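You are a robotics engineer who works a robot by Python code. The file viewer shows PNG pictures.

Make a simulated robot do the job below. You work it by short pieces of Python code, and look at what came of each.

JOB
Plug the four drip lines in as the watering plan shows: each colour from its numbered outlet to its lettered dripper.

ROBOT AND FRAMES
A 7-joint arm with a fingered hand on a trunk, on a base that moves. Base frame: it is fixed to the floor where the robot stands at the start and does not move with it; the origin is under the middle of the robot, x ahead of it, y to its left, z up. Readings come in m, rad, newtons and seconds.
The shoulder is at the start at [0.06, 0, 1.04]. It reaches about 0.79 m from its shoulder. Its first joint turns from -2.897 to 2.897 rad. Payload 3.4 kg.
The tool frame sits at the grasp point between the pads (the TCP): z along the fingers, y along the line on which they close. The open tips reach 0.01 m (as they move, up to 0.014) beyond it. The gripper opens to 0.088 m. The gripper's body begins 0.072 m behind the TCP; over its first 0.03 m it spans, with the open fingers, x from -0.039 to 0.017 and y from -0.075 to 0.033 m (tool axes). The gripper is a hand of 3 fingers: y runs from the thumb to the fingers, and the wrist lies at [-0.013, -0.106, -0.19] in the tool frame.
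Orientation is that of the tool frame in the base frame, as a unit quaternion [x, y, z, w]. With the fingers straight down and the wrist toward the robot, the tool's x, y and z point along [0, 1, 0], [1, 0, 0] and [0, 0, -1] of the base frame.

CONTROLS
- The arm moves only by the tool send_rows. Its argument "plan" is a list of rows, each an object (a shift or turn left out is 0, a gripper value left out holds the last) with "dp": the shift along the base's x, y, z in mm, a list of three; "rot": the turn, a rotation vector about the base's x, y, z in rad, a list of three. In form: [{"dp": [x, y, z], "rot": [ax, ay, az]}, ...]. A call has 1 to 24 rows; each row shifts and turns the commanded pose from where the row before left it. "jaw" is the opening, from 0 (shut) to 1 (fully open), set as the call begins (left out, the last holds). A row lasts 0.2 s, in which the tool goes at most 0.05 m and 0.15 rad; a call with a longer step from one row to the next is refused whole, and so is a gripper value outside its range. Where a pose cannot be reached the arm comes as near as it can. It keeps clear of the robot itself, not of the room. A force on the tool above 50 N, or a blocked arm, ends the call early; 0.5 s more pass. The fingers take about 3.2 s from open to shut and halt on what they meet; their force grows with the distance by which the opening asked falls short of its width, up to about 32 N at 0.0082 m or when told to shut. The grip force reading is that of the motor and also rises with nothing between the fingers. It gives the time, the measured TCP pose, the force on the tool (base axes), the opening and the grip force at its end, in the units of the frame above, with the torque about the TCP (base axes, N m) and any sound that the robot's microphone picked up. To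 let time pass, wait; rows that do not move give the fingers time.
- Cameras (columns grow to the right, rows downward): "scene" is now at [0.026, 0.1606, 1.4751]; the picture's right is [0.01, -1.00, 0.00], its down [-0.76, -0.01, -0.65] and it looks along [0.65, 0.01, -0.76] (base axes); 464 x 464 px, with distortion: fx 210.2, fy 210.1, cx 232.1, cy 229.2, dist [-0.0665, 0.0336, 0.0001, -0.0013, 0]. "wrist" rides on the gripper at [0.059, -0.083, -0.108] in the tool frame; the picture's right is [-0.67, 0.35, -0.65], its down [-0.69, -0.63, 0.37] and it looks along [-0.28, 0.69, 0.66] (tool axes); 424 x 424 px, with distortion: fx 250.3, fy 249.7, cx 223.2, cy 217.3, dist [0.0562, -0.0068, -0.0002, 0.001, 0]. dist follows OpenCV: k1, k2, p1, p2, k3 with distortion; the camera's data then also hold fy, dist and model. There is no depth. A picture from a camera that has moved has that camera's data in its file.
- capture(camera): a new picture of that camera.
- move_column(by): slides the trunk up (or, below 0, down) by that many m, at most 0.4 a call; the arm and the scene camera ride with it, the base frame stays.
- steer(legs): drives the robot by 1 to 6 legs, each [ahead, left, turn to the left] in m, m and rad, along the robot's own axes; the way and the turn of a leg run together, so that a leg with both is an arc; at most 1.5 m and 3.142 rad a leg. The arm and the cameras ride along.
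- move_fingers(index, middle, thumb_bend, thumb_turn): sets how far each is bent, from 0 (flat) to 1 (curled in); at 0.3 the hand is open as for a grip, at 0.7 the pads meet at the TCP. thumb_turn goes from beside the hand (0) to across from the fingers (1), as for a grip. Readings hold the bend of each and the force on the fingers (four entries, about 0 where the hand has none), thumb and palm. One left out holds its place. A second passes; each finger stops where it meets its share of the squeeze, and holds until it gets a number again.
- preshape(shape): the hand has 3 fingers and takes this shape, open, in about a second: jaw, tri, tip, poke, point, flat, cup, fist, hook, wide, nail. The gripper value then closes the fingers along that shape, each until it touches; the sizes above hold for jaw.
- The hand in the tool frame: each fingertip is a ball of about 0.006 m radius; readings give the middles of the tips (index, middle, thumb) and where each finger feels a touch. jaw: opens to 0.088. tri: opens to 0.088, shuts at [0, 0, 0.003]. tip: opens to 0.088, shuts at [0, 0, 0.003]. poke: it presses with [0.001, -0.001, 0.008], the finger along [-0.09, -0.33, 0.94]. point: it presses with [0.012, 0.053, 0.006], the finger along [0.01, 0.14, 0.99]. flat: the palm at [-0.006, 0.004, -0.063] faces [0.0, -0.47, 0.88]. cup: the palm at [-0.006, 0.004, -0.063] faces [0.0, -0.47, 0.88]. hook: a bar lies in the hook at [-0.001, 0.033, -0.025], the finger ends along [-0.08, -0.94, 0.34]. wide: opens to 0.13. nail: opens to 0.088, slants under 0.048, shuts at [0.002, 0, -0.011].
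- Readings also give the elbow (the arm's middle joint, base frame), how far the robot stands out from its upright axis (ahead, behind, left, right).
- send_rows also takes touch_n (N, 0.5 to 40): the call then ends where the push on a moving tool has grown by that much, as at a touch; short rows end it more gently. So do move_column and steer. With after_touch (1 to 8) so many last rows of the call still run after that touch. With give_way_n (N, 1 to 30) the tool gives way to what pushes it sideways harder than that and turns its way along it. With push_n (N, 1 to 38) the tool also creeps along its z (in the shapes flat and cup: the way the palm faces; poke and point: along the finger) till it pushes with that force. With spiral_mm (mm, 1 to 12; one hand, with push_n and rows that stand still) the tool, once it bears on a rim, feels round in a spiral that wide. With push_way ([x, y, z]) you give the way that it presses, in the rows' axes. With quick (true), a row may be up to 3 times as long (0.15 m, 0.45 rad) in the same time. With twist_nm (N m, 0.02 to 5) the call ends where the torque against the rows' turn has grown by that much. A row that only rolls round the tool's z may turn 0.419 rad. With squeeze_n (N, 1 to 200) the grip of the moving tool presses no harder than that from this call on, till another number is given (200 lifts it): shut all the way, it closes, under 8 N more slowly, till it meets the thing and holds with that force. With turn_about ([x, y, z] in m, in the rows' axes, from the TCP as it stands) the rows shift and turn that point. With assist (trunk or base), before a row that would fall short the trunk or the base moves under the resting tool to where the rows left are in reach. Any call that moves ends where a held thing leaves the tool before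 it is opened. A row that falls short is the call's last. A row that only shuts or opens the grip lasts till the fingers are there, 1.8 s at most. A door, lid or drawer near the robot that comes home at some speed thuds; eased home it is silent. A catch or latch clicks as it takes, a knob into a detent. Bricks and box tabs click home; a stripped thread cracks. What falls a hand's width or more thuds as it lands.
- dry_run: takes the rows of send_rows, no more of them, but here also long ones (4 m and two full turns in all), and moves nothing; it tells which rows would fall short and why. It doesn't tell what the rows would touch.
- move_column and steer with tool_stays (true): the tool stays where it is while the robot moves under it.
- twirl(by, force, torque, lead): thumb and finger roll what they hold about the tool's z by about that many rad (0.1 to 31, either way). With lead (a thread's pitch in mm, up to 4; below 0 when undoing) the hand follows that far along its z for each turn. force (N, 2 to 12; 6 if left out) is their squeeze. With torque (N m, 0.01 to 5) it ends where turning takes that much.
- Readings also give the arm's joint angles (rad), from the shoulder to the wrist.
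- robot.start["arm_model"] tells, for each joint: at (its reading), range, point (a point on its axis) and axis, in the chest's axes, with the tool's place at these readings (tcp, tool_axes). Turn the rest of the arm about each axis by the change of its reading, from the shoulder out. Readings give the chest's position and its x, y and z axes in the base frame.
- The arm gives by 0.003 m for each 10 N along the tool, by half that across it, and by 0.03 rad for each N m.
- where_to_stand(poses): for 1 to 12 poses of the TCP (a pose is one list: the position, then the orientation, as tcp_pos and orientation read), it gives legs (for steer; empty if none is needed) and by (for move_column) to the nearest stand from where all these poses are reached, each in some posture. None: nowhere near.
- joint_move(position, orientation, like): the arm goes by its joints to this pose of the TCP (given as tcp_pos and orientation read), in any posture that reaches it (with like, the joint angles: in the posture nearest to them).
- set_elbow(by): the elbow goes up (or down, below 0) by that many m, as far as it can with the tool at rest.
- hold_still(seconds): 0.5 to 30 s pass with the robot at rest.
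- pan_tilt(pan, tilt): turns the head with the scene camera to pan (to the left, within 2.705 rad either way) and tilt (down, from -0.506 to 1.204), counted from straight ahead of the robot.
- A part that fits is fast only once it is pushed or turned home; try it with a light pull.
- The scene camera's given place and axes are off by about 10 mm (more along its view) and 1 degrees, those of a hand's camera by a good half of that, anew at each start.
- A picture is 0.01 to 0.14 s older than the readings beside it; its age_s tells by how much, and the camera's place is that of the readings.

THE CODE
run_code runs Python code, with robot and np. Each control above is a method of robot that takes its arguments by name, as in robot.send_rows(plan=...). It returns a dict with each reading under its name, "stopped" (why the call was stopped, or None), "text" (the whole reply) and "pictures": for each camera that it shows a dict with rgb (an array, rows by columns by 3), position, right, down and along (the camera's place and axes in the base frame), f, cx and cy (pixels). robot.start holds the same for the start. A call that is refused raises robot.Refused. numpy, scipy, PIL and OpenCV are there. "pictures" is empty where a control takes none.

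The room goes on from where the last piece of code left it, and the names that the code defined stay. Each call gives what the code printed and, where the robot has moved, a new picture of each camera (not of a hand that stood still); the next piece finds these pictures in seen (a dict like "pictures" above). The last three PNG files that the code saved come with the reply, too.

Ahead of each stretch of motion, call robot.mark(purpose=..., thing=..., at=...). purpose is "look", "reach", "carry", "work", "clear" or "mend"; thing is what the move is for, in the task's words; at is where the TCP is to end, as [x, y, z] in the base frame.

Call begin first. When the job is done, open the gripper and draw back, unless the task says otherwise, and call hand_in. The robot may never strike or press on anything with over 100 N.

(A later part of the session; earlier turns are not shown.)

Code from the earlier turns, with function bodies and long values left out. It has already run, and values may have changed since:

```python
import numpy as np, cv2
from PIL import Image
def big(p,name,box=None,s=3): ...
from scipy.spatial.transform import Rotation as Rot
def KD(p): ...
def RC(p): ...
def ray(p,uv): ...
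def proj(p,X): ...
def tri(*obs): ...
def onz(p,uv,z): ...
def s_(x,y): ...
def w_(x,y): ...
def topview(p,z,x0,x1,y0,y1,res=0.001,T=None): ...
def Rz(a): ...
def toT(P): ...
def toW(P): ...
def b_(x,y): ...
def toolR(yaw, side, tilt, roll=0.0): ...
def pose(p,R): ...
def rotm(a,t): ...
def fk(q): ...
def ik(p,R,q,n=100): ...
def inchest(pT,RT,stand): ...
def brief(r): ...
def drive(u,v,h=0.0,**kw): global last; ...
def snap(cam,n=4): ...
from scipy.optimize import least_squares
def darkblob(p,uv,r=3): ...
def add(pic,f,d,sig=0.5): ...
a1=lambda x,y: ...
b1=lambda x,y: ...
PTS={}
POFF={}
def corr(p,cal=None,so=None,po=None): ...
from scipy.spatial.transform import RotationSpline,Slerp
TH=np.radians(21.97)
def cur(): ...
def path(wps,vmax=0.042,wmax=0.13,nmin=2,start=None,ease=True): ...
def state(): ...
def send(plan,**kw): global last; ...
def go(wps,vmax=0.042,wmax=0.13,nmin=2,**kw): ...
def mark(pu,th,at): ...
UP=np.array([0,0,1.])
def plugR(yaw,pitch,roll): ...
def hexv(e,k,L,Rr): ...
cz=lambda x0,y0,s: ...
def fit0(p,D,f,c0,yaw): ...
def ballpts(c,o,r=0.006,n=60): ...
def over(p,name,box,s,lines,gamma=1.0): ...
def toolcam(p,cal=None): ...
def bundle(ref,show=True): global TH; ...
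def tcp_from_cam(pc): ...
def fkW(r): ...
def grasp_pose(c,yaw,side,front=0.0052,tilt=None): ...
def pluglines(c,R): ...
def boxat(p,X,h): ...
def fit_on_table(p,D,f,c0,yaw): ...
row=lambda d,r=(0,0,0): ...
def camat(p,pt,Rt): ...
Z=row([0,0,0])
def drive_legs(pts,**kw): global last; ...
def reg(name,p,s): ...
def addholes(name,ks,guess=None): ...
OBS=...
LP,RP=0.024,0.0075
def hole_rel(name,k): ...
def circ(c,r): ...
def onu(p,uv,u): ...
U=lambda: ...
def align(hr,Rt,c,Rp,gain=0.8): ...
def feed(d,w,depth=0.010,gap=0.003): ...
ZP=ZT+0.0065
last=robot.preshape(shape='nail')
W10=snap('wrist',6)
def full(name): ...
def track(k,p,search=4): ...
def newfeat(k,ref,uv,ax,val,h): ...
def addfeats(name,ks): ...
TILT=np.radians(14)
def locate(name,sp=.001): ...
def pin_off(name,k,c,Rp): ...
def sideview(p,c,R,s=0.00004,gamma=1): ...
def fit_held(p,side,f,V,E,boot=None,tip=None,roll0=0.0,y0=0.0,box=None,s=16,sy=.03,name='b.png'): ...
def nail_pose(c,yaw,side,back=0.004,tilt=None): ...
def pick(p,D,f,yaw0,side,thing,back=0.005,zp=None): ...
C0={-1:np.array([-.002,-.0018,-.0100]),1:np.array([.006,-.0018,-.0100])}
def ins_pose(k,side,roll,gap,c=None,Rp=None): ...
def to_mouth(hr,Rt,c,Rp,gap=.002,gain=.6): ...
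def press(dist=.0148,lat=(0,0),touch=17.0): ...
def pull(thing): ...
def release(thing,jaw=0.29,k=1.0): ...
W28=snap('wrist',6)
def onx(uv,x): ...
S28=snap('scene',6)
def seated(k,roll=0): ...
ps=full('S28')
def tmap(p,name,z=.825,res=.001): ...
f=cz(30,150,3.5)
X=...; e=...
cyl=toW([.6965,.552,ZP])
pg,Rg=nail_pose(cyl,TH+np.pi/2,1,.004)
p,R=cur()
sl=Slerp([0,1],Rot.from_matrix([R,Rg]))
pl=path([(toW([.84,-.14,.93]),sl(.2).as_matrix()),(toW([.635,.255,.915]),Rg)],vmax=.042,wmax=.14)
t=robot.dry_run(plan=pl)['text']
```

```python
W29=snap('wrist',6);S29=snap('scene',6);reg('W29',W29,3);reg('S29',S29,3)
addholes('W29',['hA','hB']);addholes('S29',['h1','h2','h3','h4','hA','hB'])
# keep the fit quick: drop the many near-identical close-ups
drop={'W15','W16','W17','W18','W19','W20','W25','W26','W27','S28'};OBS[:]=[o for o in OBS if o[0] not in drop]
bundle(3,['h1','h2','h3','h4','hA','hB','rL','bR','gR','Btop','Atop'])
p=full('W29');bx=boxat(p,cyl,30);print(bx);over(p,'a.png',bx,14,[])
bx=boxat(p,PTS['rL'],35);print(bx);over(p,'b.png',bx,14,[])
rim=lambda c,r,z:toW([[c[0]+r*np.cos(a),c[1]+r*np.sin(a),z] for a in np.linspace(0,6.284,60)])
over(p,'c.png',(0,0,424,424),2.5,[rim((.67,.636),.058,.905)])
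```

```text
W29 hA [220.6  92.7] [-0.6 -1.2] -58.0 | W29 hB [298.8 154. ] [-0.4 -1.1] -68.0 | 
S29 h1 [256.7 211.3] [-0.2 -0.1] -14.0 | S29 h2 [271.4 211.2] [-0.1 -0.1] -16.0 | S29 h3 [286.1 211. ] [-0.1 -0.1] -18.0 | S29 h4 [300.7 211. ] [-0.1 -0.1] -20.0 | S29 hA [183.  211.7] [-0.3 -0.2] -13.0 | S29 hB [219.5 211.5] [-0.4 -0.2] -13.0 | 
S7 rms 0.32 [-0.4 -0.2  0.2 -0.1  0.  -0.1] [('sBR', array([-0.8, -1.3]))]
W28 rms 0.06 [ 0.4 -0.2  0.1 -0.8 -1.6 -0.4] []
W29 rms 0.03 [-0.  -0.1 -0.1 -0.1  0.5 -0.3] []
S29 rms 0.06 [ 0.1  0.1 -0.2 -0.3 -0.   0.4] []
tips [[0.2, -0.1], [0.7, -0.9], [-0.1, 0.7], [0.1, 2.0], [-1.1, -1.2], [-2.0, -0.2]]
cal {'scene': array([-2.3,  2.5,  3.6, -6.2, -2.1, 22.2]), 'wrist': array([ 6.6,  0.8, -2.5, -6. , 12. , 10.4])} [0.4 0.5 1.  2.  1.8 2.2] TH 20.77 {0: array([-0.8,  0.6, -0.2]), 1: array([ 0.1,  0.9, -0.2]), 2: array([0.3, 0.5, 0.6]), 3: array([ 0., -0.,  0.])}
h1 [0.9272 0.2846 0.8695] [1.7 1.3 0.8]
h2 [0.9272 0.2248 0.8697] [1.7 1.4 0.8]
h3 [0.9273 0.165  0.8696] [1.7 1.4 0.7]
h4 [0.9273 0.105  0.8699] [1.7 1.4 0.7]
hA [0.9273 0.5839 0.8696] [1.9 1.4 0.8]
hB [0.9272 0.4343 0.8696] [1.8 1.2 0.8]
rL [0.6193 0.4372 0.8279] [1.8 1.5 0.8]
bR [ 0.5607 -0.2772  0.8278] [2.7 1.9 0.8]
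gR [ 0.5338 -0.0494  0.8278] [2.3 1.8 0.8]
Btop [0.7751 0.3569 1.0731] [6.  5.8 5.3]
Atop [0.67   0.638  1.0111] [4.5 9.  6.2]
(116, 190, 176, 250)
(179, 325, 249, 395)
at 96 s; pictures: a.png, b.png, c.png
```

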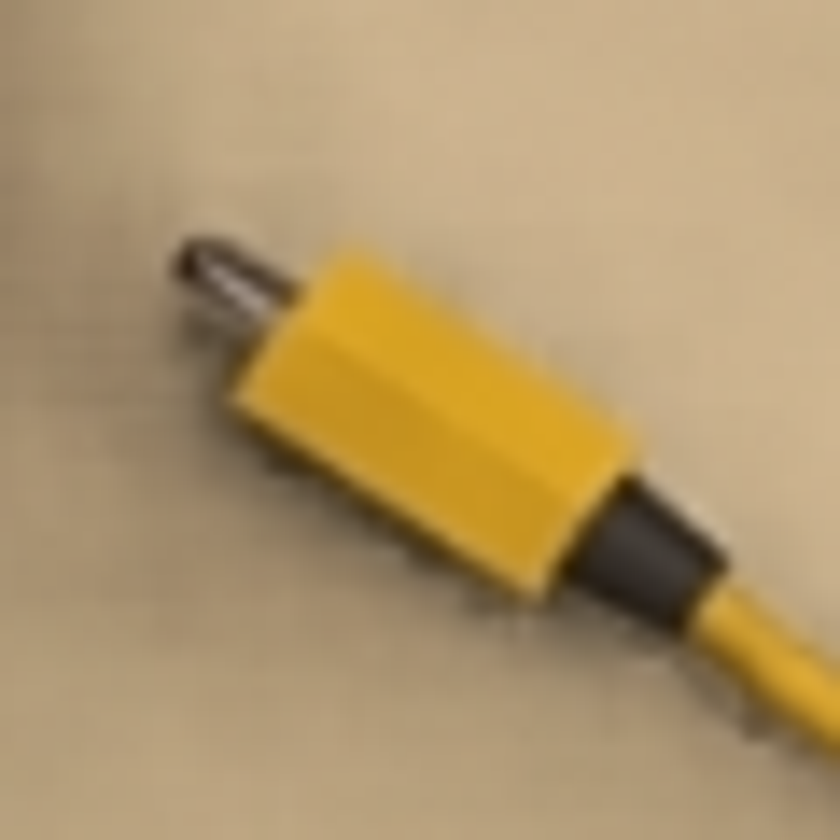

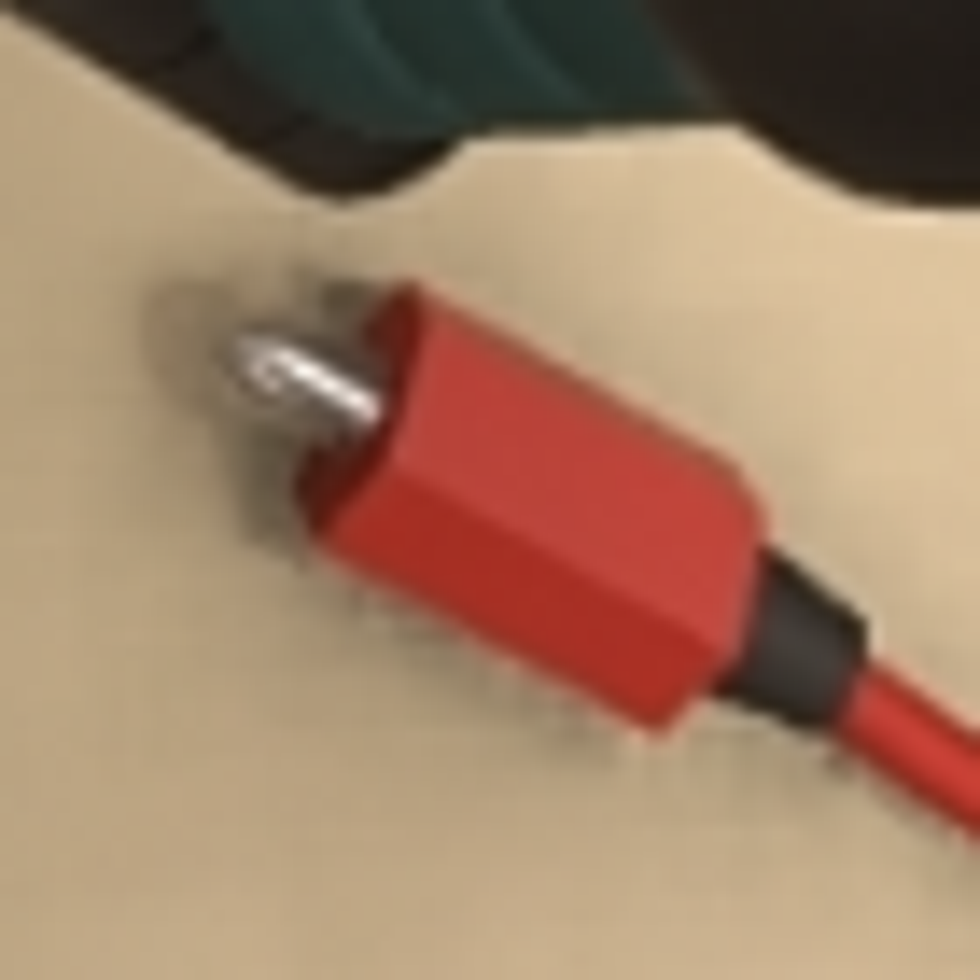

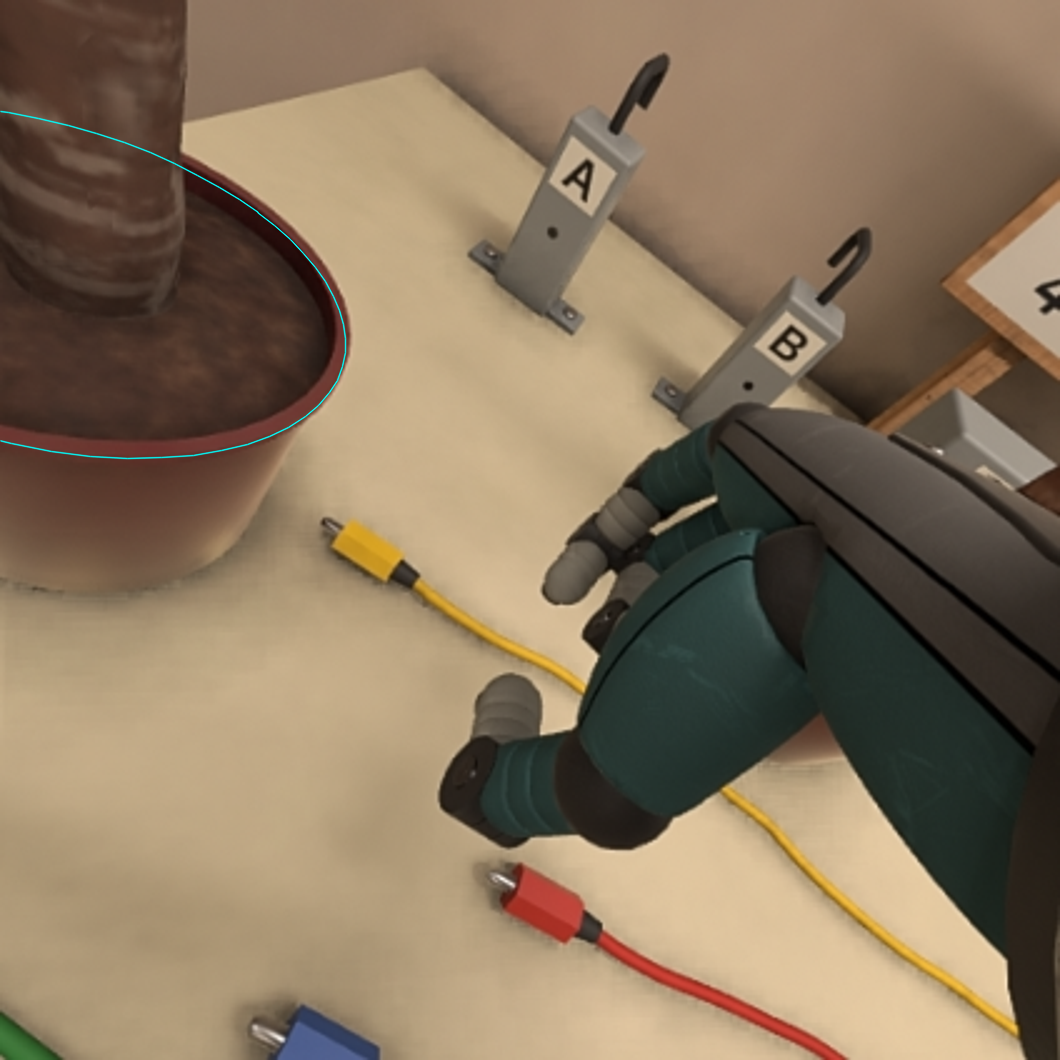

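```python
cyl,ywy=fit_on_table(p,{(1,0):(228,400),(1,1):(287,320),(1,2):(345,245),(-1,0):(535,603),(-1,1):(585,510),(-1,2):(643,440)},cz(116,190,14),cyl,TH+1.57)
crl,ywr=fit_on_table(p,{(1,0):(320,545),(1,1):(392,462),(1,2):(428,325),(1,3):(412,280),(-1,0):(657,742),(-1,1):(733,660),(-1,2):(770,515),(-1,3):(735,462)},cz(179,325,14),PTS['rL'],TH+1.57)
pg,Rg=nail_pose(cyl,ywy,1,.001);mark('reach','yellow drip line, left plug',pg)
go([(pg+toW([-.012,-.014,.055]),Rg),(pg+.028*UP,Rg)],vmax=.022)
W30=snap('wrist',6);pc=corr(W30);bx=boxat(pc,cyl,40);print(bx);over(pc,'a.png',bx,12,[])
S30=snap('scene',4);big(S30,'b.png',(110,190,270,330),7)
```

```text
plugT [0.6967 0.5521 0.8278] yaw 90.6 scale 0.999 rms 0.23
plugT [0.6202 0.4359 0.8279] yaw 92.0 scale 0.98 rms 0.2
stopped: None | t 97.7 tcpT [0.6982 0.5511 0.8463] F [ 0.5 -0.2  0.4] M [ 0.01  0.02 -0.01] w 0.0254 g 0.0
  q [1.609, -0.639, 2.379, 2.004, 0.131, 0.082, 0.956] elbowT [0.3826 0.3828 1.2336] chestT [0.2946 0.2115 1.0392] ff [0.0, 0.1, 0.1, 0.0, 0.1, 0.0] tips [[0.0014, 0.0189, -0.01], [-0.0065, -0.0034, -0.0397], [0.0004, -0.0194, -0.0121]]
   ["joints allow a turn about the tool's z of: [2.618, -0.175]"]
(150, 231, 230, 311)
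at 98 s; pictures: scene, wrist, a.png, b.png
```

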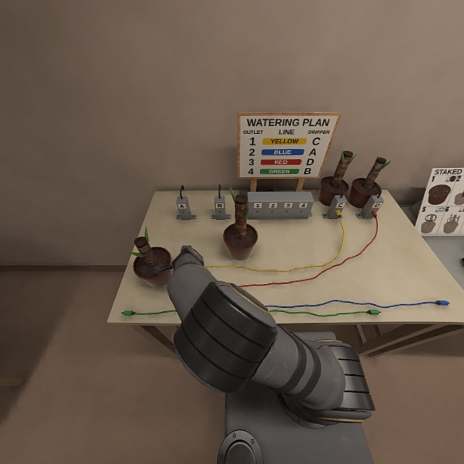

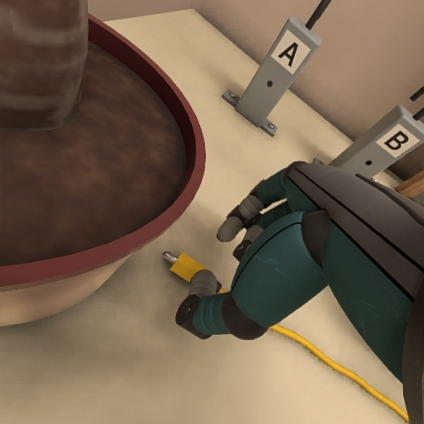

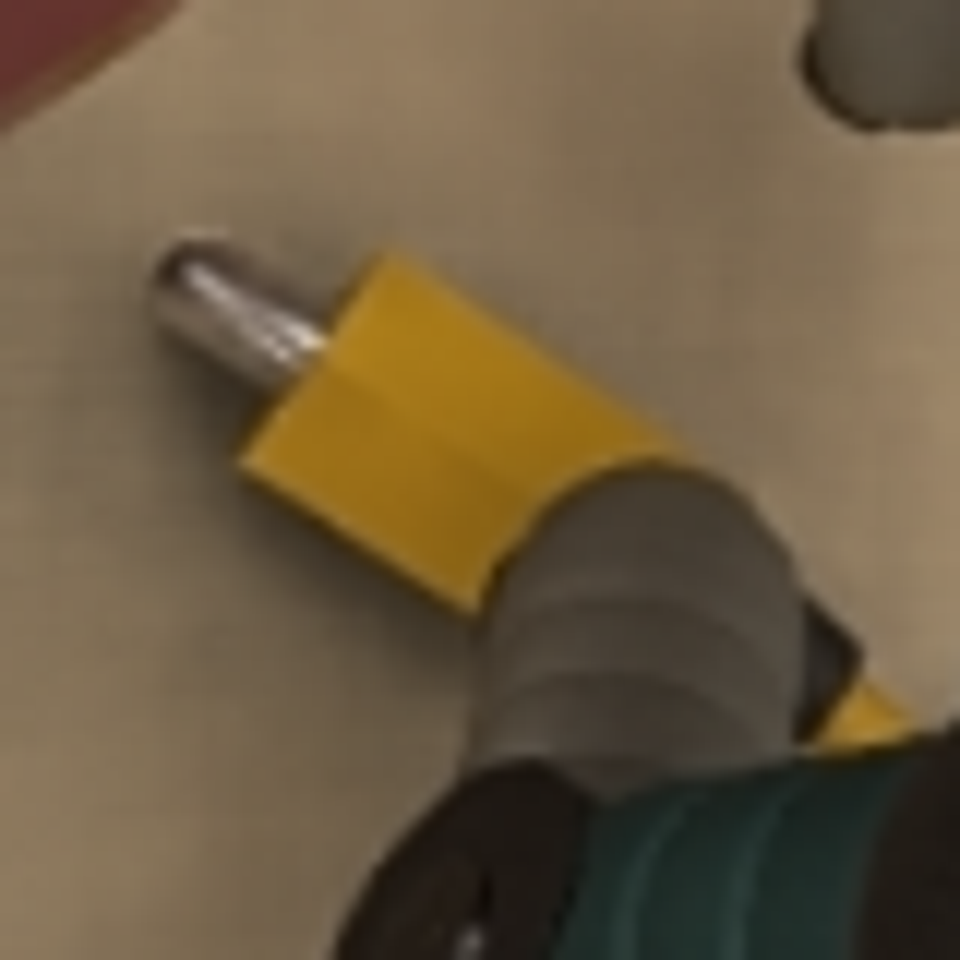

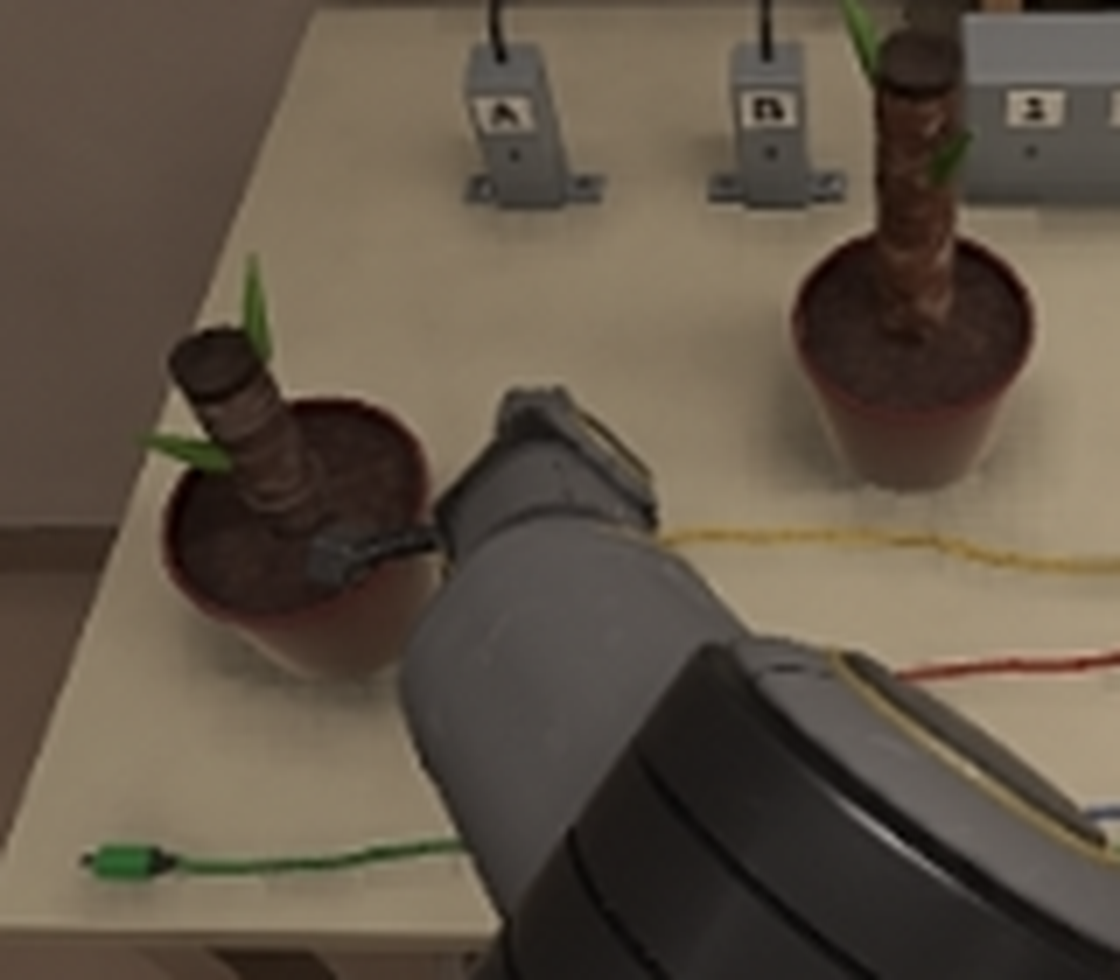

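```python
def mp(key,s=1.0): return np.array([.0215*s,0,0]) if key=='tip' else np.array([-.0226*s,0,0]) if key=='boot' else hexv(*key,LP*s,RP*s)
def fit_on_table(p,D,f,c0,yaw):
    def res(x):
        R=plugR(x[2],0,0);c=np.r_[x[:2],c0[2]]
        return np.r_[(proj(p,[c+R@mp(k,x[3]) for k in D])-[f(*v) for v in D.values()]).ravel(),(x[3]-1)/.05]
    s=least_squares(res,[c0[0],c0[1],yaw,1],x_scale=[.01,.01,1,1]);x=s.x
    print('plugT',toT(np.r_[x[:2],c0[2]]),'yaw',np.degrees(x[2]-TH).round(1),'scale',x[3].round(3),'rms',s.fun.std().round(2));return np.r_[x[:2],c0[2]],x[2]
t=robot.dry_run(plan=[row([0,0,-.032])])['text'];print(t);assert 'every row' in t
pick(W30,{(1,0):(236,462),(1,1):(318,358),(1,2):(385,247),'tip':(160,262),'boot':(832,708)},cz(150,231,12),TH+1.57,1,'yellow drip line, left plug',back=.001)
W31=snap('wrist',4);over(toolcam(W31),'a.png',(160,200,290,345),8,[],0.7)
```

```text
every row is in reach
fingertips at the last pose, as now bent (base frame): [[0.475, 0.769, 0.823], [0.46, 0.747, 0.85], [0.44, 0.755, 0.825]]
plugT [0.6979 0.5519 0.8274] yaw 89.6 scale 0.994 rms 0.23
d [ 0.0015  0.0012 -0.0293] w [-0.0016  0.0008 -0.0163]
stopped: stopped in row 11: the force on the tool changed by as much as was asked; the commanded pose now lies on the row's line, as far along as the tool got | t 100.6 tcpT [0.6992 0.554  0.8151] F [0.7 0.4 1.8] M [0.03 0.02 0.  ] w 0.0254 g 0.1
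  q [1.66, -0.728, 2.438, 1.974, 0.164, 0.031, 0.976] elbowT [0.3965 0.4026 1.2182] chestT [0.2945 0.2114 1.0392] ff [0.9, 0.4, 0.0, 0.0, 0.4, 0.0] tips [[0.001, 0.0186, -0.011], [-0.0065, -0.0034, -0.0397], [0.002, -0.0187, -0.0117]]
   ['touch: [[-0.0014, 0.0158, -0.005], [-0.0069, 0.0012, -0.0202], [-0.0014, -0.0136, -0.0049]]', "joints allow a turn about the tool's z of: [2.618, -0.175]", "stopped in row 11: the force on the tool changed by as much as was asked; the commanded pose now lies on the row's line, as far along as the tool got"]
stopped: None | t 101.6 tcpT [0.6993 0.5538 0.8155] F [ 0.4 -0.8  3.6] M [-0.01  0.   -0.04] w 0.0249 g 0.1
  q [1.662, -0.728, 2.438, 1.972, 0.164, 0.033, 0.976] elbowT [0.3965 0.4026 1.2182] chestT [0.2945 0.2112 1.0392] ff [2.1, 0.0, 0.0, 0.0, 2.2, 0.0] tips [[0.0021, 0.0186, -0.0104], [-0.0084, -0.0035, -0.0398], [0.0025, -0.019, -0.0118]]
   ['mean force: [0.31, 0.08, 1.89]', 'touch: [[-0.0017, 0.0145, -0.0051], -, [-0.0013, -0.0144, -0.0046]]', "joints allow a turn about the tool's z of: [2.618, -0.175]"]
stopped: None | t 103.8 tcpT [0.7008 0.5536 0.8144] F [-2.3 -0.5  2.6] M [-0.    0.04 -0.03] w 0.0097 g 12.2
  q [1.663, -0.73, 2.442, 1.972, 0.166, 0.03, 0.974] elbowT [0.3919 0.4019 1.2151] chestT [0.2943 0.2113 1.0392] ff [7.1, 0.0, 0.0, 0.1, 9.6, 0.0] tips [[0.0027, 0.0085, -0.0114], [-0.0068, -0.0029, -0.0488], [0.0024, -0.0128, -0.0125]]
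   ['mean force: [-0.94, -0.45, 2.25]', 'touch: [[0.0027, 0.0045, -0.0113], -, [0.0007, -0.009, -0.0101]]', "joints allow a turn about the tool's z of: [2.618, -0.175]"]
at 104 s; pictures: scene, wrist, a.png
```

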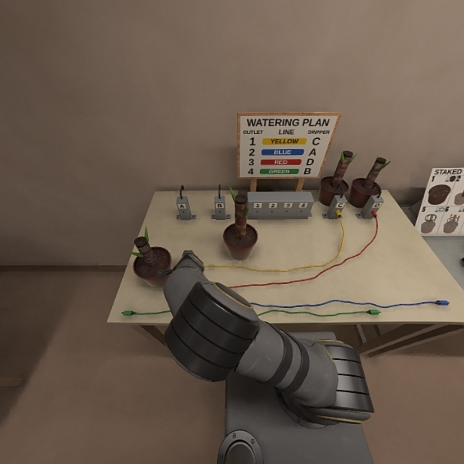

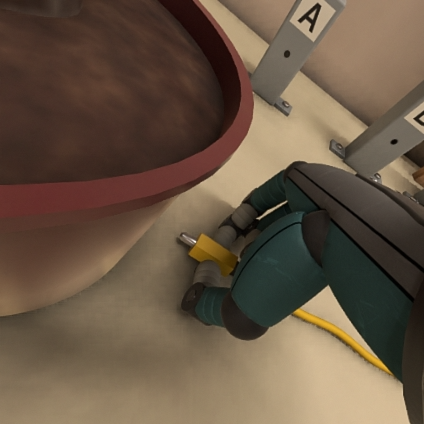

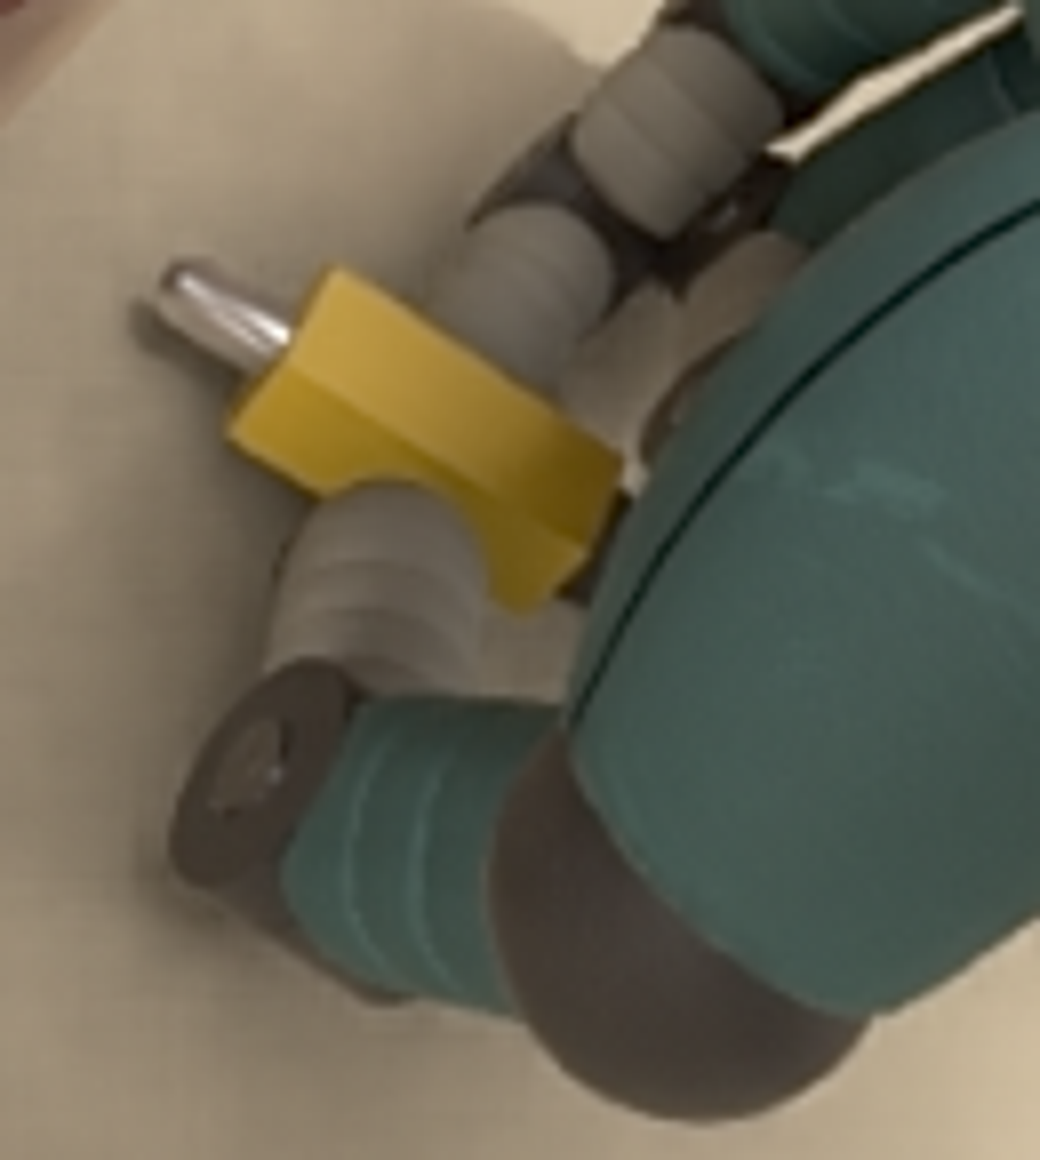

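```python
HS=[((.002,.019,-.011),.008),((.003,.027,-.019),.009),((.004,.036,-.036),.010),((.003,.02,-.07),.013),((.001,-.019,-.011),.008),((.001,-.040,-.022),.011),((0,-.041,-.051),.014),((.002,-.04,-.085),.018),
    ((-.01,.012,-.03),.012),((-.013,.0,-.088),.03),((-.013,-.03,-.105),.032),((-.013,-.064,-.134),.042),((-.013,-.106,-.19),.045),((.062,-.090,-.115),.022),((.025,-.08,-.13),.015),((.015,-.002,-.008),.012),((-.012,-.002,-.008),.012)]
def segd(X,a,b):
    a,b=np.array(a),np.array(b);t=np.clip((X-a)@(b-a)/((b-a)@(b-a)),0,1);return np.linalg.norm(X-a-t*(b-a))
def cyld(X,c,r,top):
    h=np.hypot(X[0]-c[0],X[1]-c[1])-r;z=X[2]-top
    return np.hypot(h,z) if h>0 and z>0 else max(h,z)
def obst(X):
    return {'potB':cyld(X,(.775,.356),.059,.906),'stemB':cyld(X,(.772,.356),.021,1.078),'leafB':min(segd(X,(.78,.37,1.05),(.80,.388,1.097)),segd(X,(.758,.345,1.02),(.738,.334,1.074)))-.005,
            'potA':cyld(X,(.67,.637),.059,.906),'stemA':cyld(X,(.67,.637),.022,1.013),'leafA':min(segd(X,(.685,.63,.98),(.709,.624,1.034)),segd(X,(.652,.64,.97),(.62,.655,1.02)))-.005}
def clearance(pl,start=None,elb=None):
    p,R=start or cur();best={}
    for i,r in enumerate(pl):
        p=p+np.array(r['dp'])/1000;R=Rot.from_rotvec(r['rot']).as_matrix()@R
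        S=[(toT(p+R@np.array(c)),rad,j) for j,(c,rad) in enumerate(HS)]
        if elb is not None:
            sh=toT(last['chest position'])+[.061,0,0];w=S[12][0];d=np.linalg.norm(w-sh);a=(w-sh)/d;x=(.2626**2-.3126**2+d*d)/(2*d);h=np.sqrt(max(.2626**2-x*x,0))
            up=UP-a*a[2];up/=np.linalg.norm(up);lf=np.cross(up,a)
            for sw in elb:
                e=sh+a*x+h*(up*np.cos(np.radians(sw))+lf*np.sin(np.radians(sw)));S+=[(w+(e-w)*t,.033+.022*t,'arm%d'%sw) for t in np.linspace(.1,1,10)]
        for X,rad,j in S:
            for k,v in obst(X).items():
                if v-rad<best.get(k,(9,))[0]: best[k]=(round(v-rad,3),i,j)
    print({k:v for k,v in best.items() if v[0]<.08})
C0[1]=np.array([.0035,-.002,-.0105])
TR=lambda yaw,side,roll=0:toolR(TH+np.radians(yaw),side,TILT,np.radians(roll))
p,R=cur();pl_,Rl=ins_pose('h1',1,50,.045)
w1=[(p+.025*UP,R),(toW([.672,.48,.895]),TR(85,1)),(toW([.662,.34,.912]),TR(65,1,5)),(toW([.70,.225,.905]),TR(30,1,25))]
pl1=[row([0,0,.003]),row([0,0,.007])]+path(w1+[(toW([.79,.222,.885]),TR(5,1,45))],vmax=.034,wmax=.14,start=(p+.01*UP,R))
pl2=path([(pl_,Rl)],vmax=.025,start=(toW([.79,.222,.885]),TR(5,1,45)))
print(len(pl1),len(pl2));clearance(pl1+pl2+[row(U()*.03)]*2,elb=(0,45,70))
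print(robot.dry_run(plan=pl1)['text'])
def coarse(pl,n=3):
    out=[]
    for i in range(0,len(pl),n):
        Rr=np.eye(3)
        for r in pl[i:i+n]: Rr=Rot.from_rotvec(r['rot']).as_matrix()@Rr
        out.append(row(np.sum([r['dp'] for r in pl[i:i+n]],0)/1000,Rot.from_matrix(Rr).as_rotvec()))
    return out
print(robot.dry_run(plan=coarse(pl1+pl2,2)+[row(U()*.065)])['text'])
```

```text
21 6
{'potB': (np.float64(0.026), 25, 5), 'stemB': (np.float64(0.026), 28, 'arm70'), 'leafB': (np.float64(0.006), 28, 'arm70'), 'potA': (np.float64(0.005), 0, 15), 'stemA': (np.float64(0.033), 0, 13), 'leafA': (np.float64(0.04), 2, 13)}
every row is in reach
fingertips at the last pose, as now bent (base frame): [[0.665, 0.475, 0.886], [0.655, 0.451, 0.917], [0.658, 0.487, 0.901]]
every row is in reach
fingertips at the last pose, as now bent (base frame): [[0.765, 0.587, 0.86], [0.754, 0.561, 0.89], [0.759, 0.598, 0.877]]
at 104 s; pictures: scene, wrist
```

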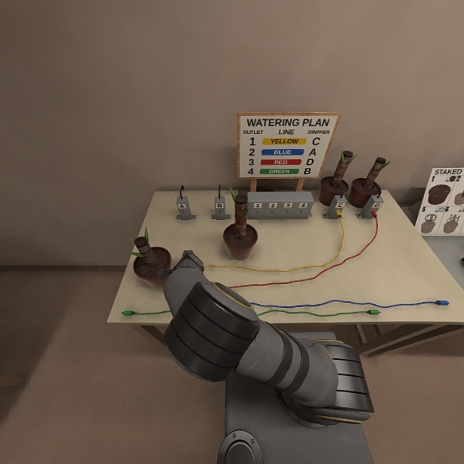

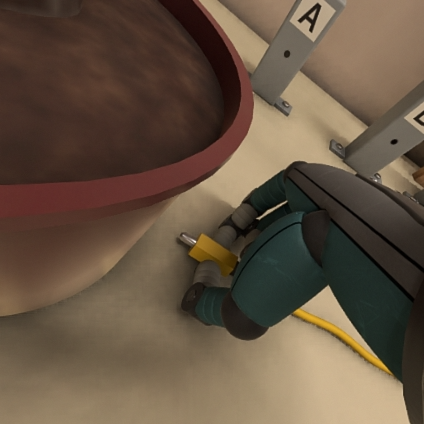

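```python
def swivel():
    p,R=cur();sh=toT(last['chest position'])+[.061,0,0];w=toT(p+R@np.array([-.013,-.106,-.19]));a=(w-sh)/np.linalg.norm(w-sh)
    up=UP-a*a[2];up/=np.linalg.norm(up);e=toT(last['elbow'])-sh;return np.degrees(np.arctan2(e@np.cross(up,a),e@up))
mark('carry','yellow drip line, to outlet 1',ins_pose('h1',1,50,0)[0])
send(pl1,squeeze_n=16);sw=swivel();print('swivel',sw)
if last['stopped'] is None and sw<50:
    go([(pl_,Rl)],vmax=.025);print('swivel',swivel())
W32=snap('wrist',6);big(W32,'a.png',None,2.5);S32=snap('scene',4);big(S32,'c.png',(100,150,460,340),3.5)
over(toolcam(W32),'b.png',(170,215,245,290),14,[],0.7)
```

```text
stopped: None | t 109.1 tcpT [0.7885 0.2213 0.8852] F [-0.6 -0.2 -0.1] M [ 0.04 -0.01  0.01] w 0.0081 g 7.3
  q [0.833, 0.522, 0.822, 1.916, -0.335, 0.705, 1.78] elbowT [0.4744 0.1164 1.2541] chestT [0.2933 0.2095 1.0396] ff [6.5, 0.0, 0.1, 0.1, 6.2, 0.0] tips [[0.0027, 0.0085, -0.0114], [-0.0068, -0.0029, -0.0488], [0.0042, -0.0124, -0.0118]]
   ['touch: [[0.0031, 0.0055, -0.0116], -, [0.0029, -0.009, -0.0108]]', "joints allow a turn about the tool's z of: [2.094, -1.571]"]
swivel -21.668515799303833
stopped: None | t 110.9 tcpT [0.8601 0.2928 0.859 ] F [-1.1 -0.   0.3] M [-0.01 -0.02 -0.01] w 0.0072 g 7.7
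  q [0.496, 0.771, 0.689, 1.602, -0.38, 0.728, 2.002] elbowT [0.5444 0.1361 1.2062] chestT [0.2934 0.2097 1.0396] ff [7.2, 0.0, 0.0, 0.0, 7.2, 0.0] tips [[0.0031, 0.0084, -0.0102], [-0.0068, -0.0029, -0.0488], [0.0031, -0.0135, -0.0125]]
   ['touch: [[0.0031, 0.0046, -0.0106], -, [0.0019, -0.0089, -0.011]]', "joints allow a turn about the tool's z of: [1.571, -6.283]"]
swivel -26.313963852513552
at 111 s; pictures: scene, wrist, a.png, c.png, b.png
```

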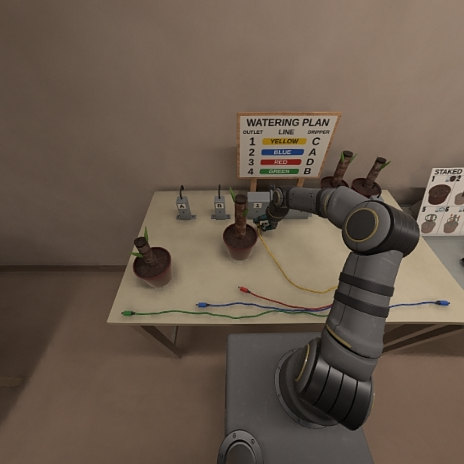

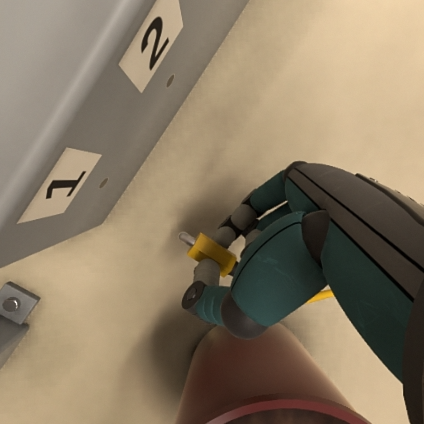

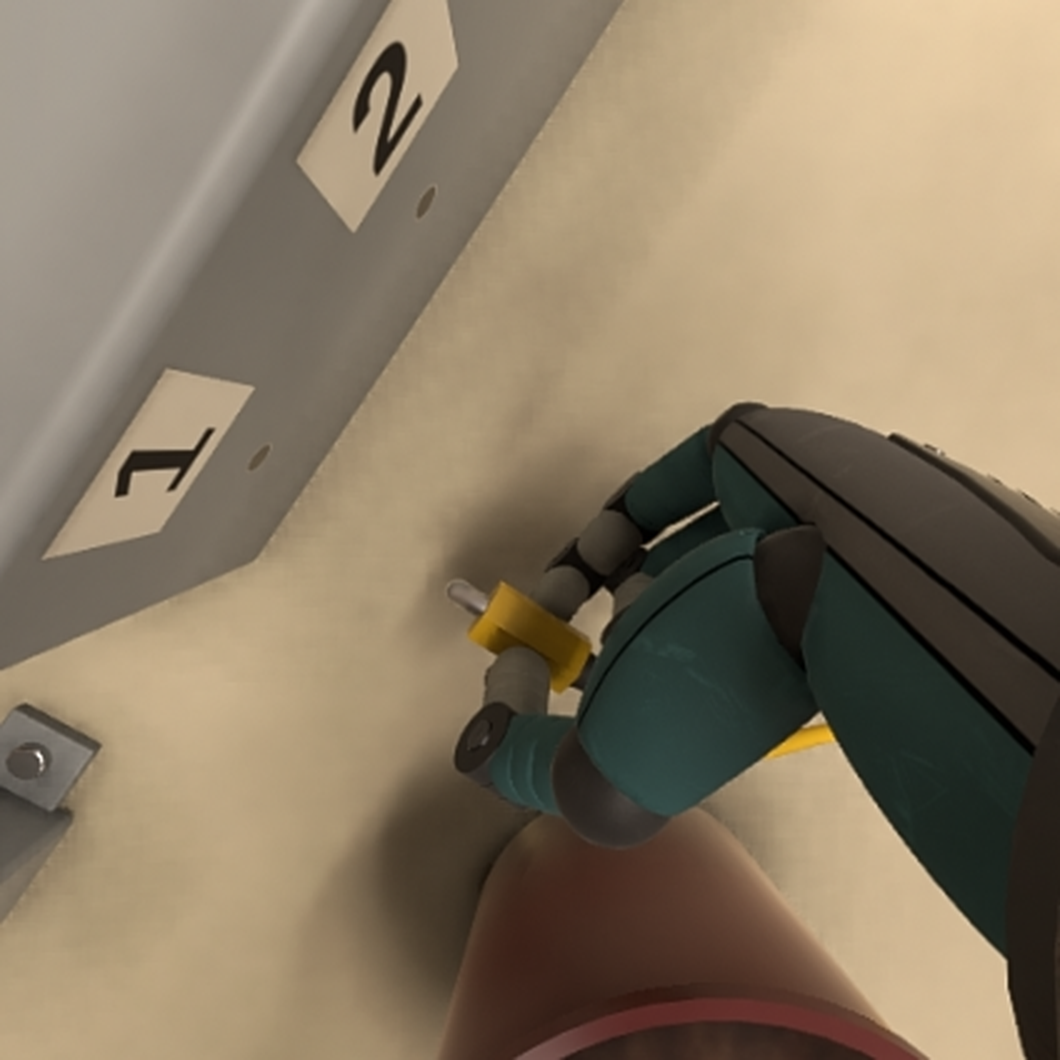

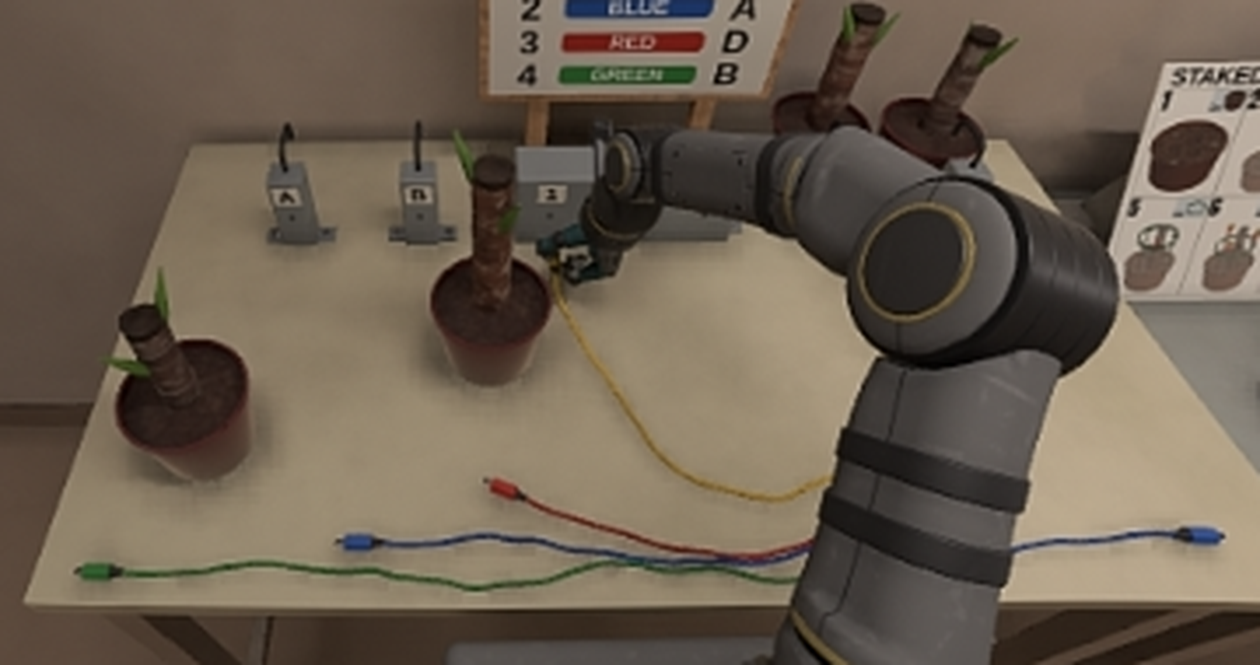

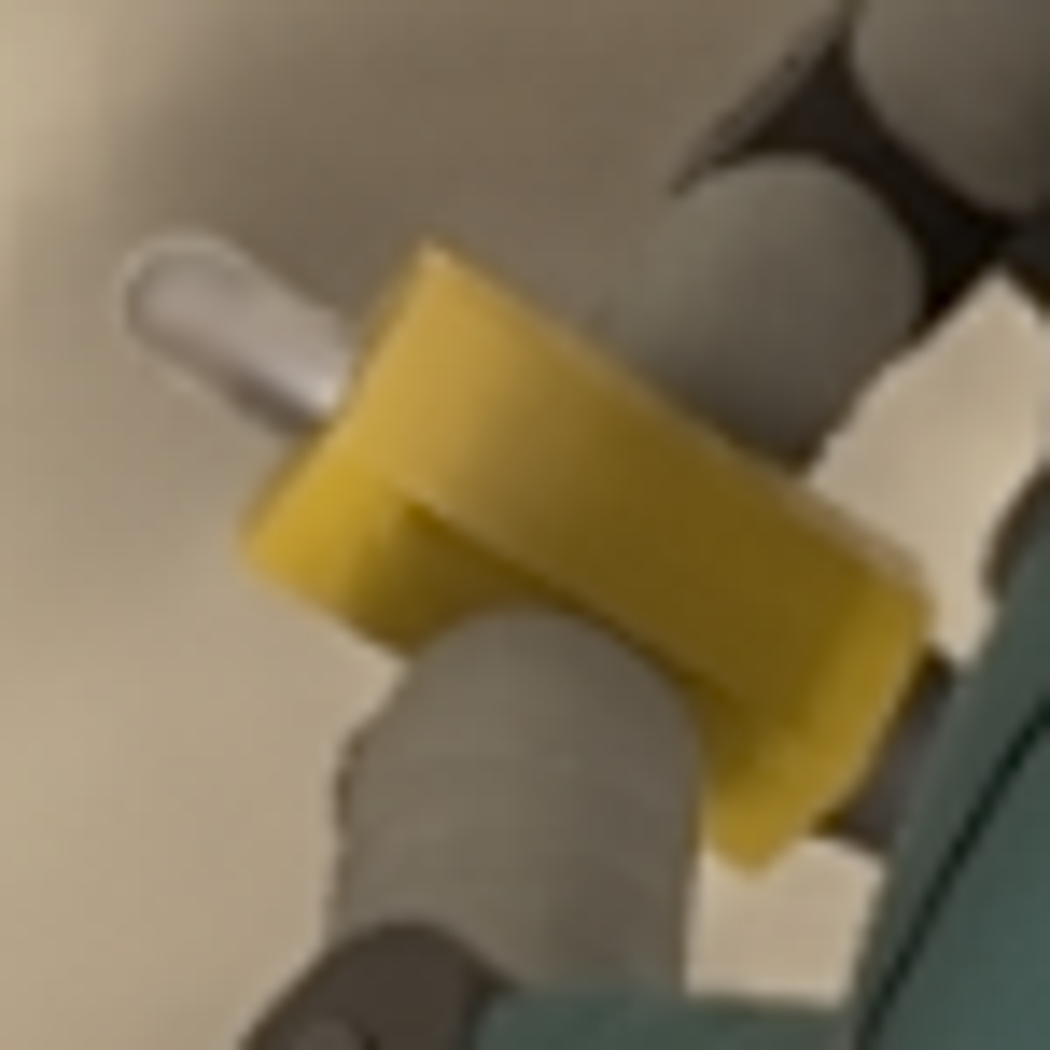

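```python
def flathole(name,k,uv0):
    p=full(name);uu=toT(PTS[k])[0];X0=onu(p,uv0,uu);x,y=np.round(uv0).astype(int);r=10
    Yy,Xx=np.mgrid[y-r:y+r+1,x-r:x+r+1];G=np.asarray(p['rgb'],float)[y-r:y+r+1,x-r:x+r+1].reshape(-1,3)
    J=np.array([(proj(p,toW(X0+e))[0]-proj(p,toW(X0-e))[0])/2 for e in (np.array([0,.003,0]),np.array([0,0,.003]))]).T
    t=np.linspace(-1,1,15);A,B=[a.ravel() for a in np.meshgrid(t,t)];m=A*A+B*B<=1;Q=(J@np.array([A[m],B[m]])).T
    def f(s):
        M=np.exp(-((Xx.reshape(-1,1)-s[0]-Q[:,0])**2+(Yy.reshape(-1,1)-s[1]-Q[:,1])**2)/(2*.6**2)).sum(1)
        w=(np.hypot(Xx.ravel()-x,Yy.ravel()-y)<9)*1.0;Dm=np.c_[M,np.ones_like(M),Xx.ravel()-x,Yy.ravel()-y]*w[:,None];Gw=G*w[:,None]
        return (Dm@np.linalg.lstsq(Dm,Gw,rcond=None)[0]-Gw).ravel()
    s=least_squares(f,np.array(uv0,float),loss='soft_l1',f_scale=3).x;print(name,k,s.round(1),(s-uv0).round(1),(s-proj(p,PTS[k])[0]).round(1));OBS.append((name,k,tuple(s),.25))
reg('W32',W32,3);f=cz(0,0,2.5);flathole('W32','h1',f(259,458));flathole('W32','h2',f(426,202))
reg('W30',W30,3);addholes('W30',['hA','hB'])
bundle(3,['h1','h2','h3','h4','hA','hB'])
cP,RP_=fit_held(W32,1,cz(170,215,14),{(1,0):(240,548),(1,1):(338,450),(1,2):(425,255),(-1,0):(755,878),(-1,1):(850,790),(-1,2):(935,610),(-1,3):(912,565)},[(0,(400,660)),(3,(803,487))],tip=(135,275),y0=-.0022,roll0=-.25,box=(170,215,245,290),s=14)
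hr,Rt=pin_off('W32','h1',cP,RP_)
for uv in ((168,368),(255,388),(158,533),(42,559)): print(onu(full('W32'),f(*uv),toT(PTS['h1'])[0]-.0003)-toT(PTS['h1']))
```

```text
W32 h1 [103.1 182.7] [-0.  0.] [ 0.1 -2.1]
W32 h2 [169.7  80.7] [-0.2  0.4] [ 0.8 -2.6]
W30 hA [269.4  83.3] [ 0.4 -0.4] -63.0 | W30 hB [368.1 162.4] [ 0.4 -0.3] -76.0 | 
S7 rms 0.32 [-0.5 -0.1  0.2 -0.   0.1  0.1] [('sBR', array([-0.8, -1.3]))]
S29 rms 0.05 [ 0.1 -0.  -0.1 -0.3 -0.1  0.2] []
W32 rms 0.03 [-0.1  0.2 -0.   0.2  0.1  0.4] []
W30 rms 0.02 [-0.  -0.1 -0.1 -0.2  0.3 -0.1] []
tips [[0.2, -0.2], [0.7, -1.0], [-0.1, 0.7], [0.1, 1.8], [-1.1, -1.3], [-2.0, -0.1]]
cal {'scene': array([-1.9,  2.5,  3.7, -6.1, -2.3, 22.7]), 'wrist': array([ 6.5,  0.9, -2.2, -6.1, 12.5, 10.7])} [0.4 0.5 0.8 1.9 1.6 1.9] TH 20.7 {0: array([-0.8,  0.6, -0.4]), 1: array([-0.1,  0.6, -0.4]), 2: array([0.3, 0.3, 0.2]), 3: array([-0.,  0.,  0.])}
h1 [0.9272 0.2851 0.8695] [0.7 0.7 0.8]
h2 [0.9271 0.2251 0.8697] [0.7 0.7 0.7]
h3 [0.9273 0.1654 0.8695] [0.8 0.9 0.7]
h4 [0.9272 0.1054 0.8698] [0.8 0.9 0.7]
hA [0.9272 0.5845 0.8696] [1.1 0.9 0.7]
hB [0.9272 0.4348 0.8696] [0.9 0.7 0.7]
held: c [  4.1  -1.9 -11.1] yaw,pitch,roll [  1.2  -0.7 -17.3] res [-0.7  0.9 -1.1 -1.6  0.8  2.9 -0.6  1.1  1.3 -1.   1.1  0.7  0.4 -0.4  0.1  0.1 -0.9 -2.3  1.   0.7]
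hole - pin (mm) [45.1 -0.1  0.5] axis [0.9998 0.0093 0.0194]
[-0.0003 -0.0151  0.0471]
[-0.0003 -0.015   0.0215]
[-0.0003  0.0149  0.0218]
[-0.0003  0.0148  0.0473]
at 111 s; pictures: b.png
```

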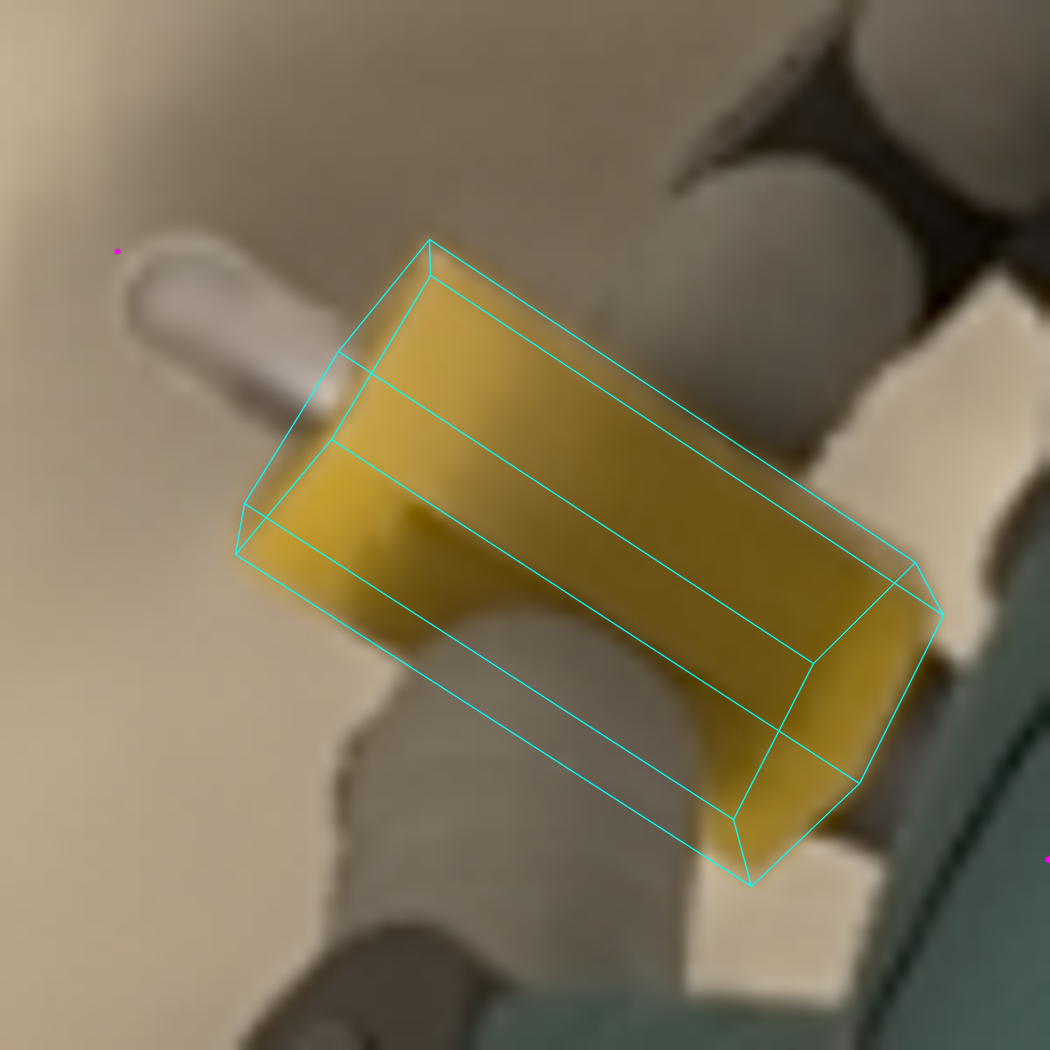

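```python
newfeat('Bf','W32',f(100,746),'z',.824,.004);newfeat('Bbolt','W32',f(28,761),'z',.8255,.005)
mark('work','yellow drip line, into outlet 1',ins_pose('h1',1,50,-.009)[0])
to_mouth(hr,Rt,cP,RP_)
W33=snap('wrist',6);reg('W33',W33,3);addfeats('W33',['Bf','Bbolt']);
if any(o[0]=='W33' for o in OBS): locate('W33')
else: POFF['W33']=np.zeros(6)
hr,Rt=pin_off('W33','h1',cP,RP_)
over(toolcam(W33),'a.png',(170,215,245,290),14,pluglines(cP,RP_),0.7);over(full('W33'),'b.png',(0,100,324,424),3.3,[np.array([PTS[k]]) for k in ('Bf','Bbolt')]+[circ(PTS['h1'],.003)])
```

```text
stopped: None | t 113.5 tcpT [0.9027 0.2926 0.8597] F [1.1 0.2 0.9] M [-0.   -0.01 -0.06] w 0.0077 g 7.4
  q [0.412, 0.922, 0.675, 1.332, -0.419, 0.855, 1.995] elbowT [0.5687 0.1431 1.1752] chestT [0.2947 0.2104 1.0397] ff [6.6, 0.1, 0.0, 0.0, 6.4, 0.0] tips [[0.0033, 0.0077, -0.0111], [-0.0068, -0.0029, -0.0488], [0.0031, -0.0135, -0.0125]]
   ['touch: [[0.0032, 0.0046, -0.0108], -, [0.0034, -0.0081, -0.0104]]', "joints allow a turn about the tool's z of: [0.698, -3.316]"]
W33 Bf [ 1.6 -3.6] 0.66 | W33 Bbolt [-1.8 -4.4] 0.47 | 
hole - pin (mm) [1.6 1.2 0.2] axis [ 1.     -0.0021  0.0089]
at 114 s; pictures: scene, wrist, a.png, b.png
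```

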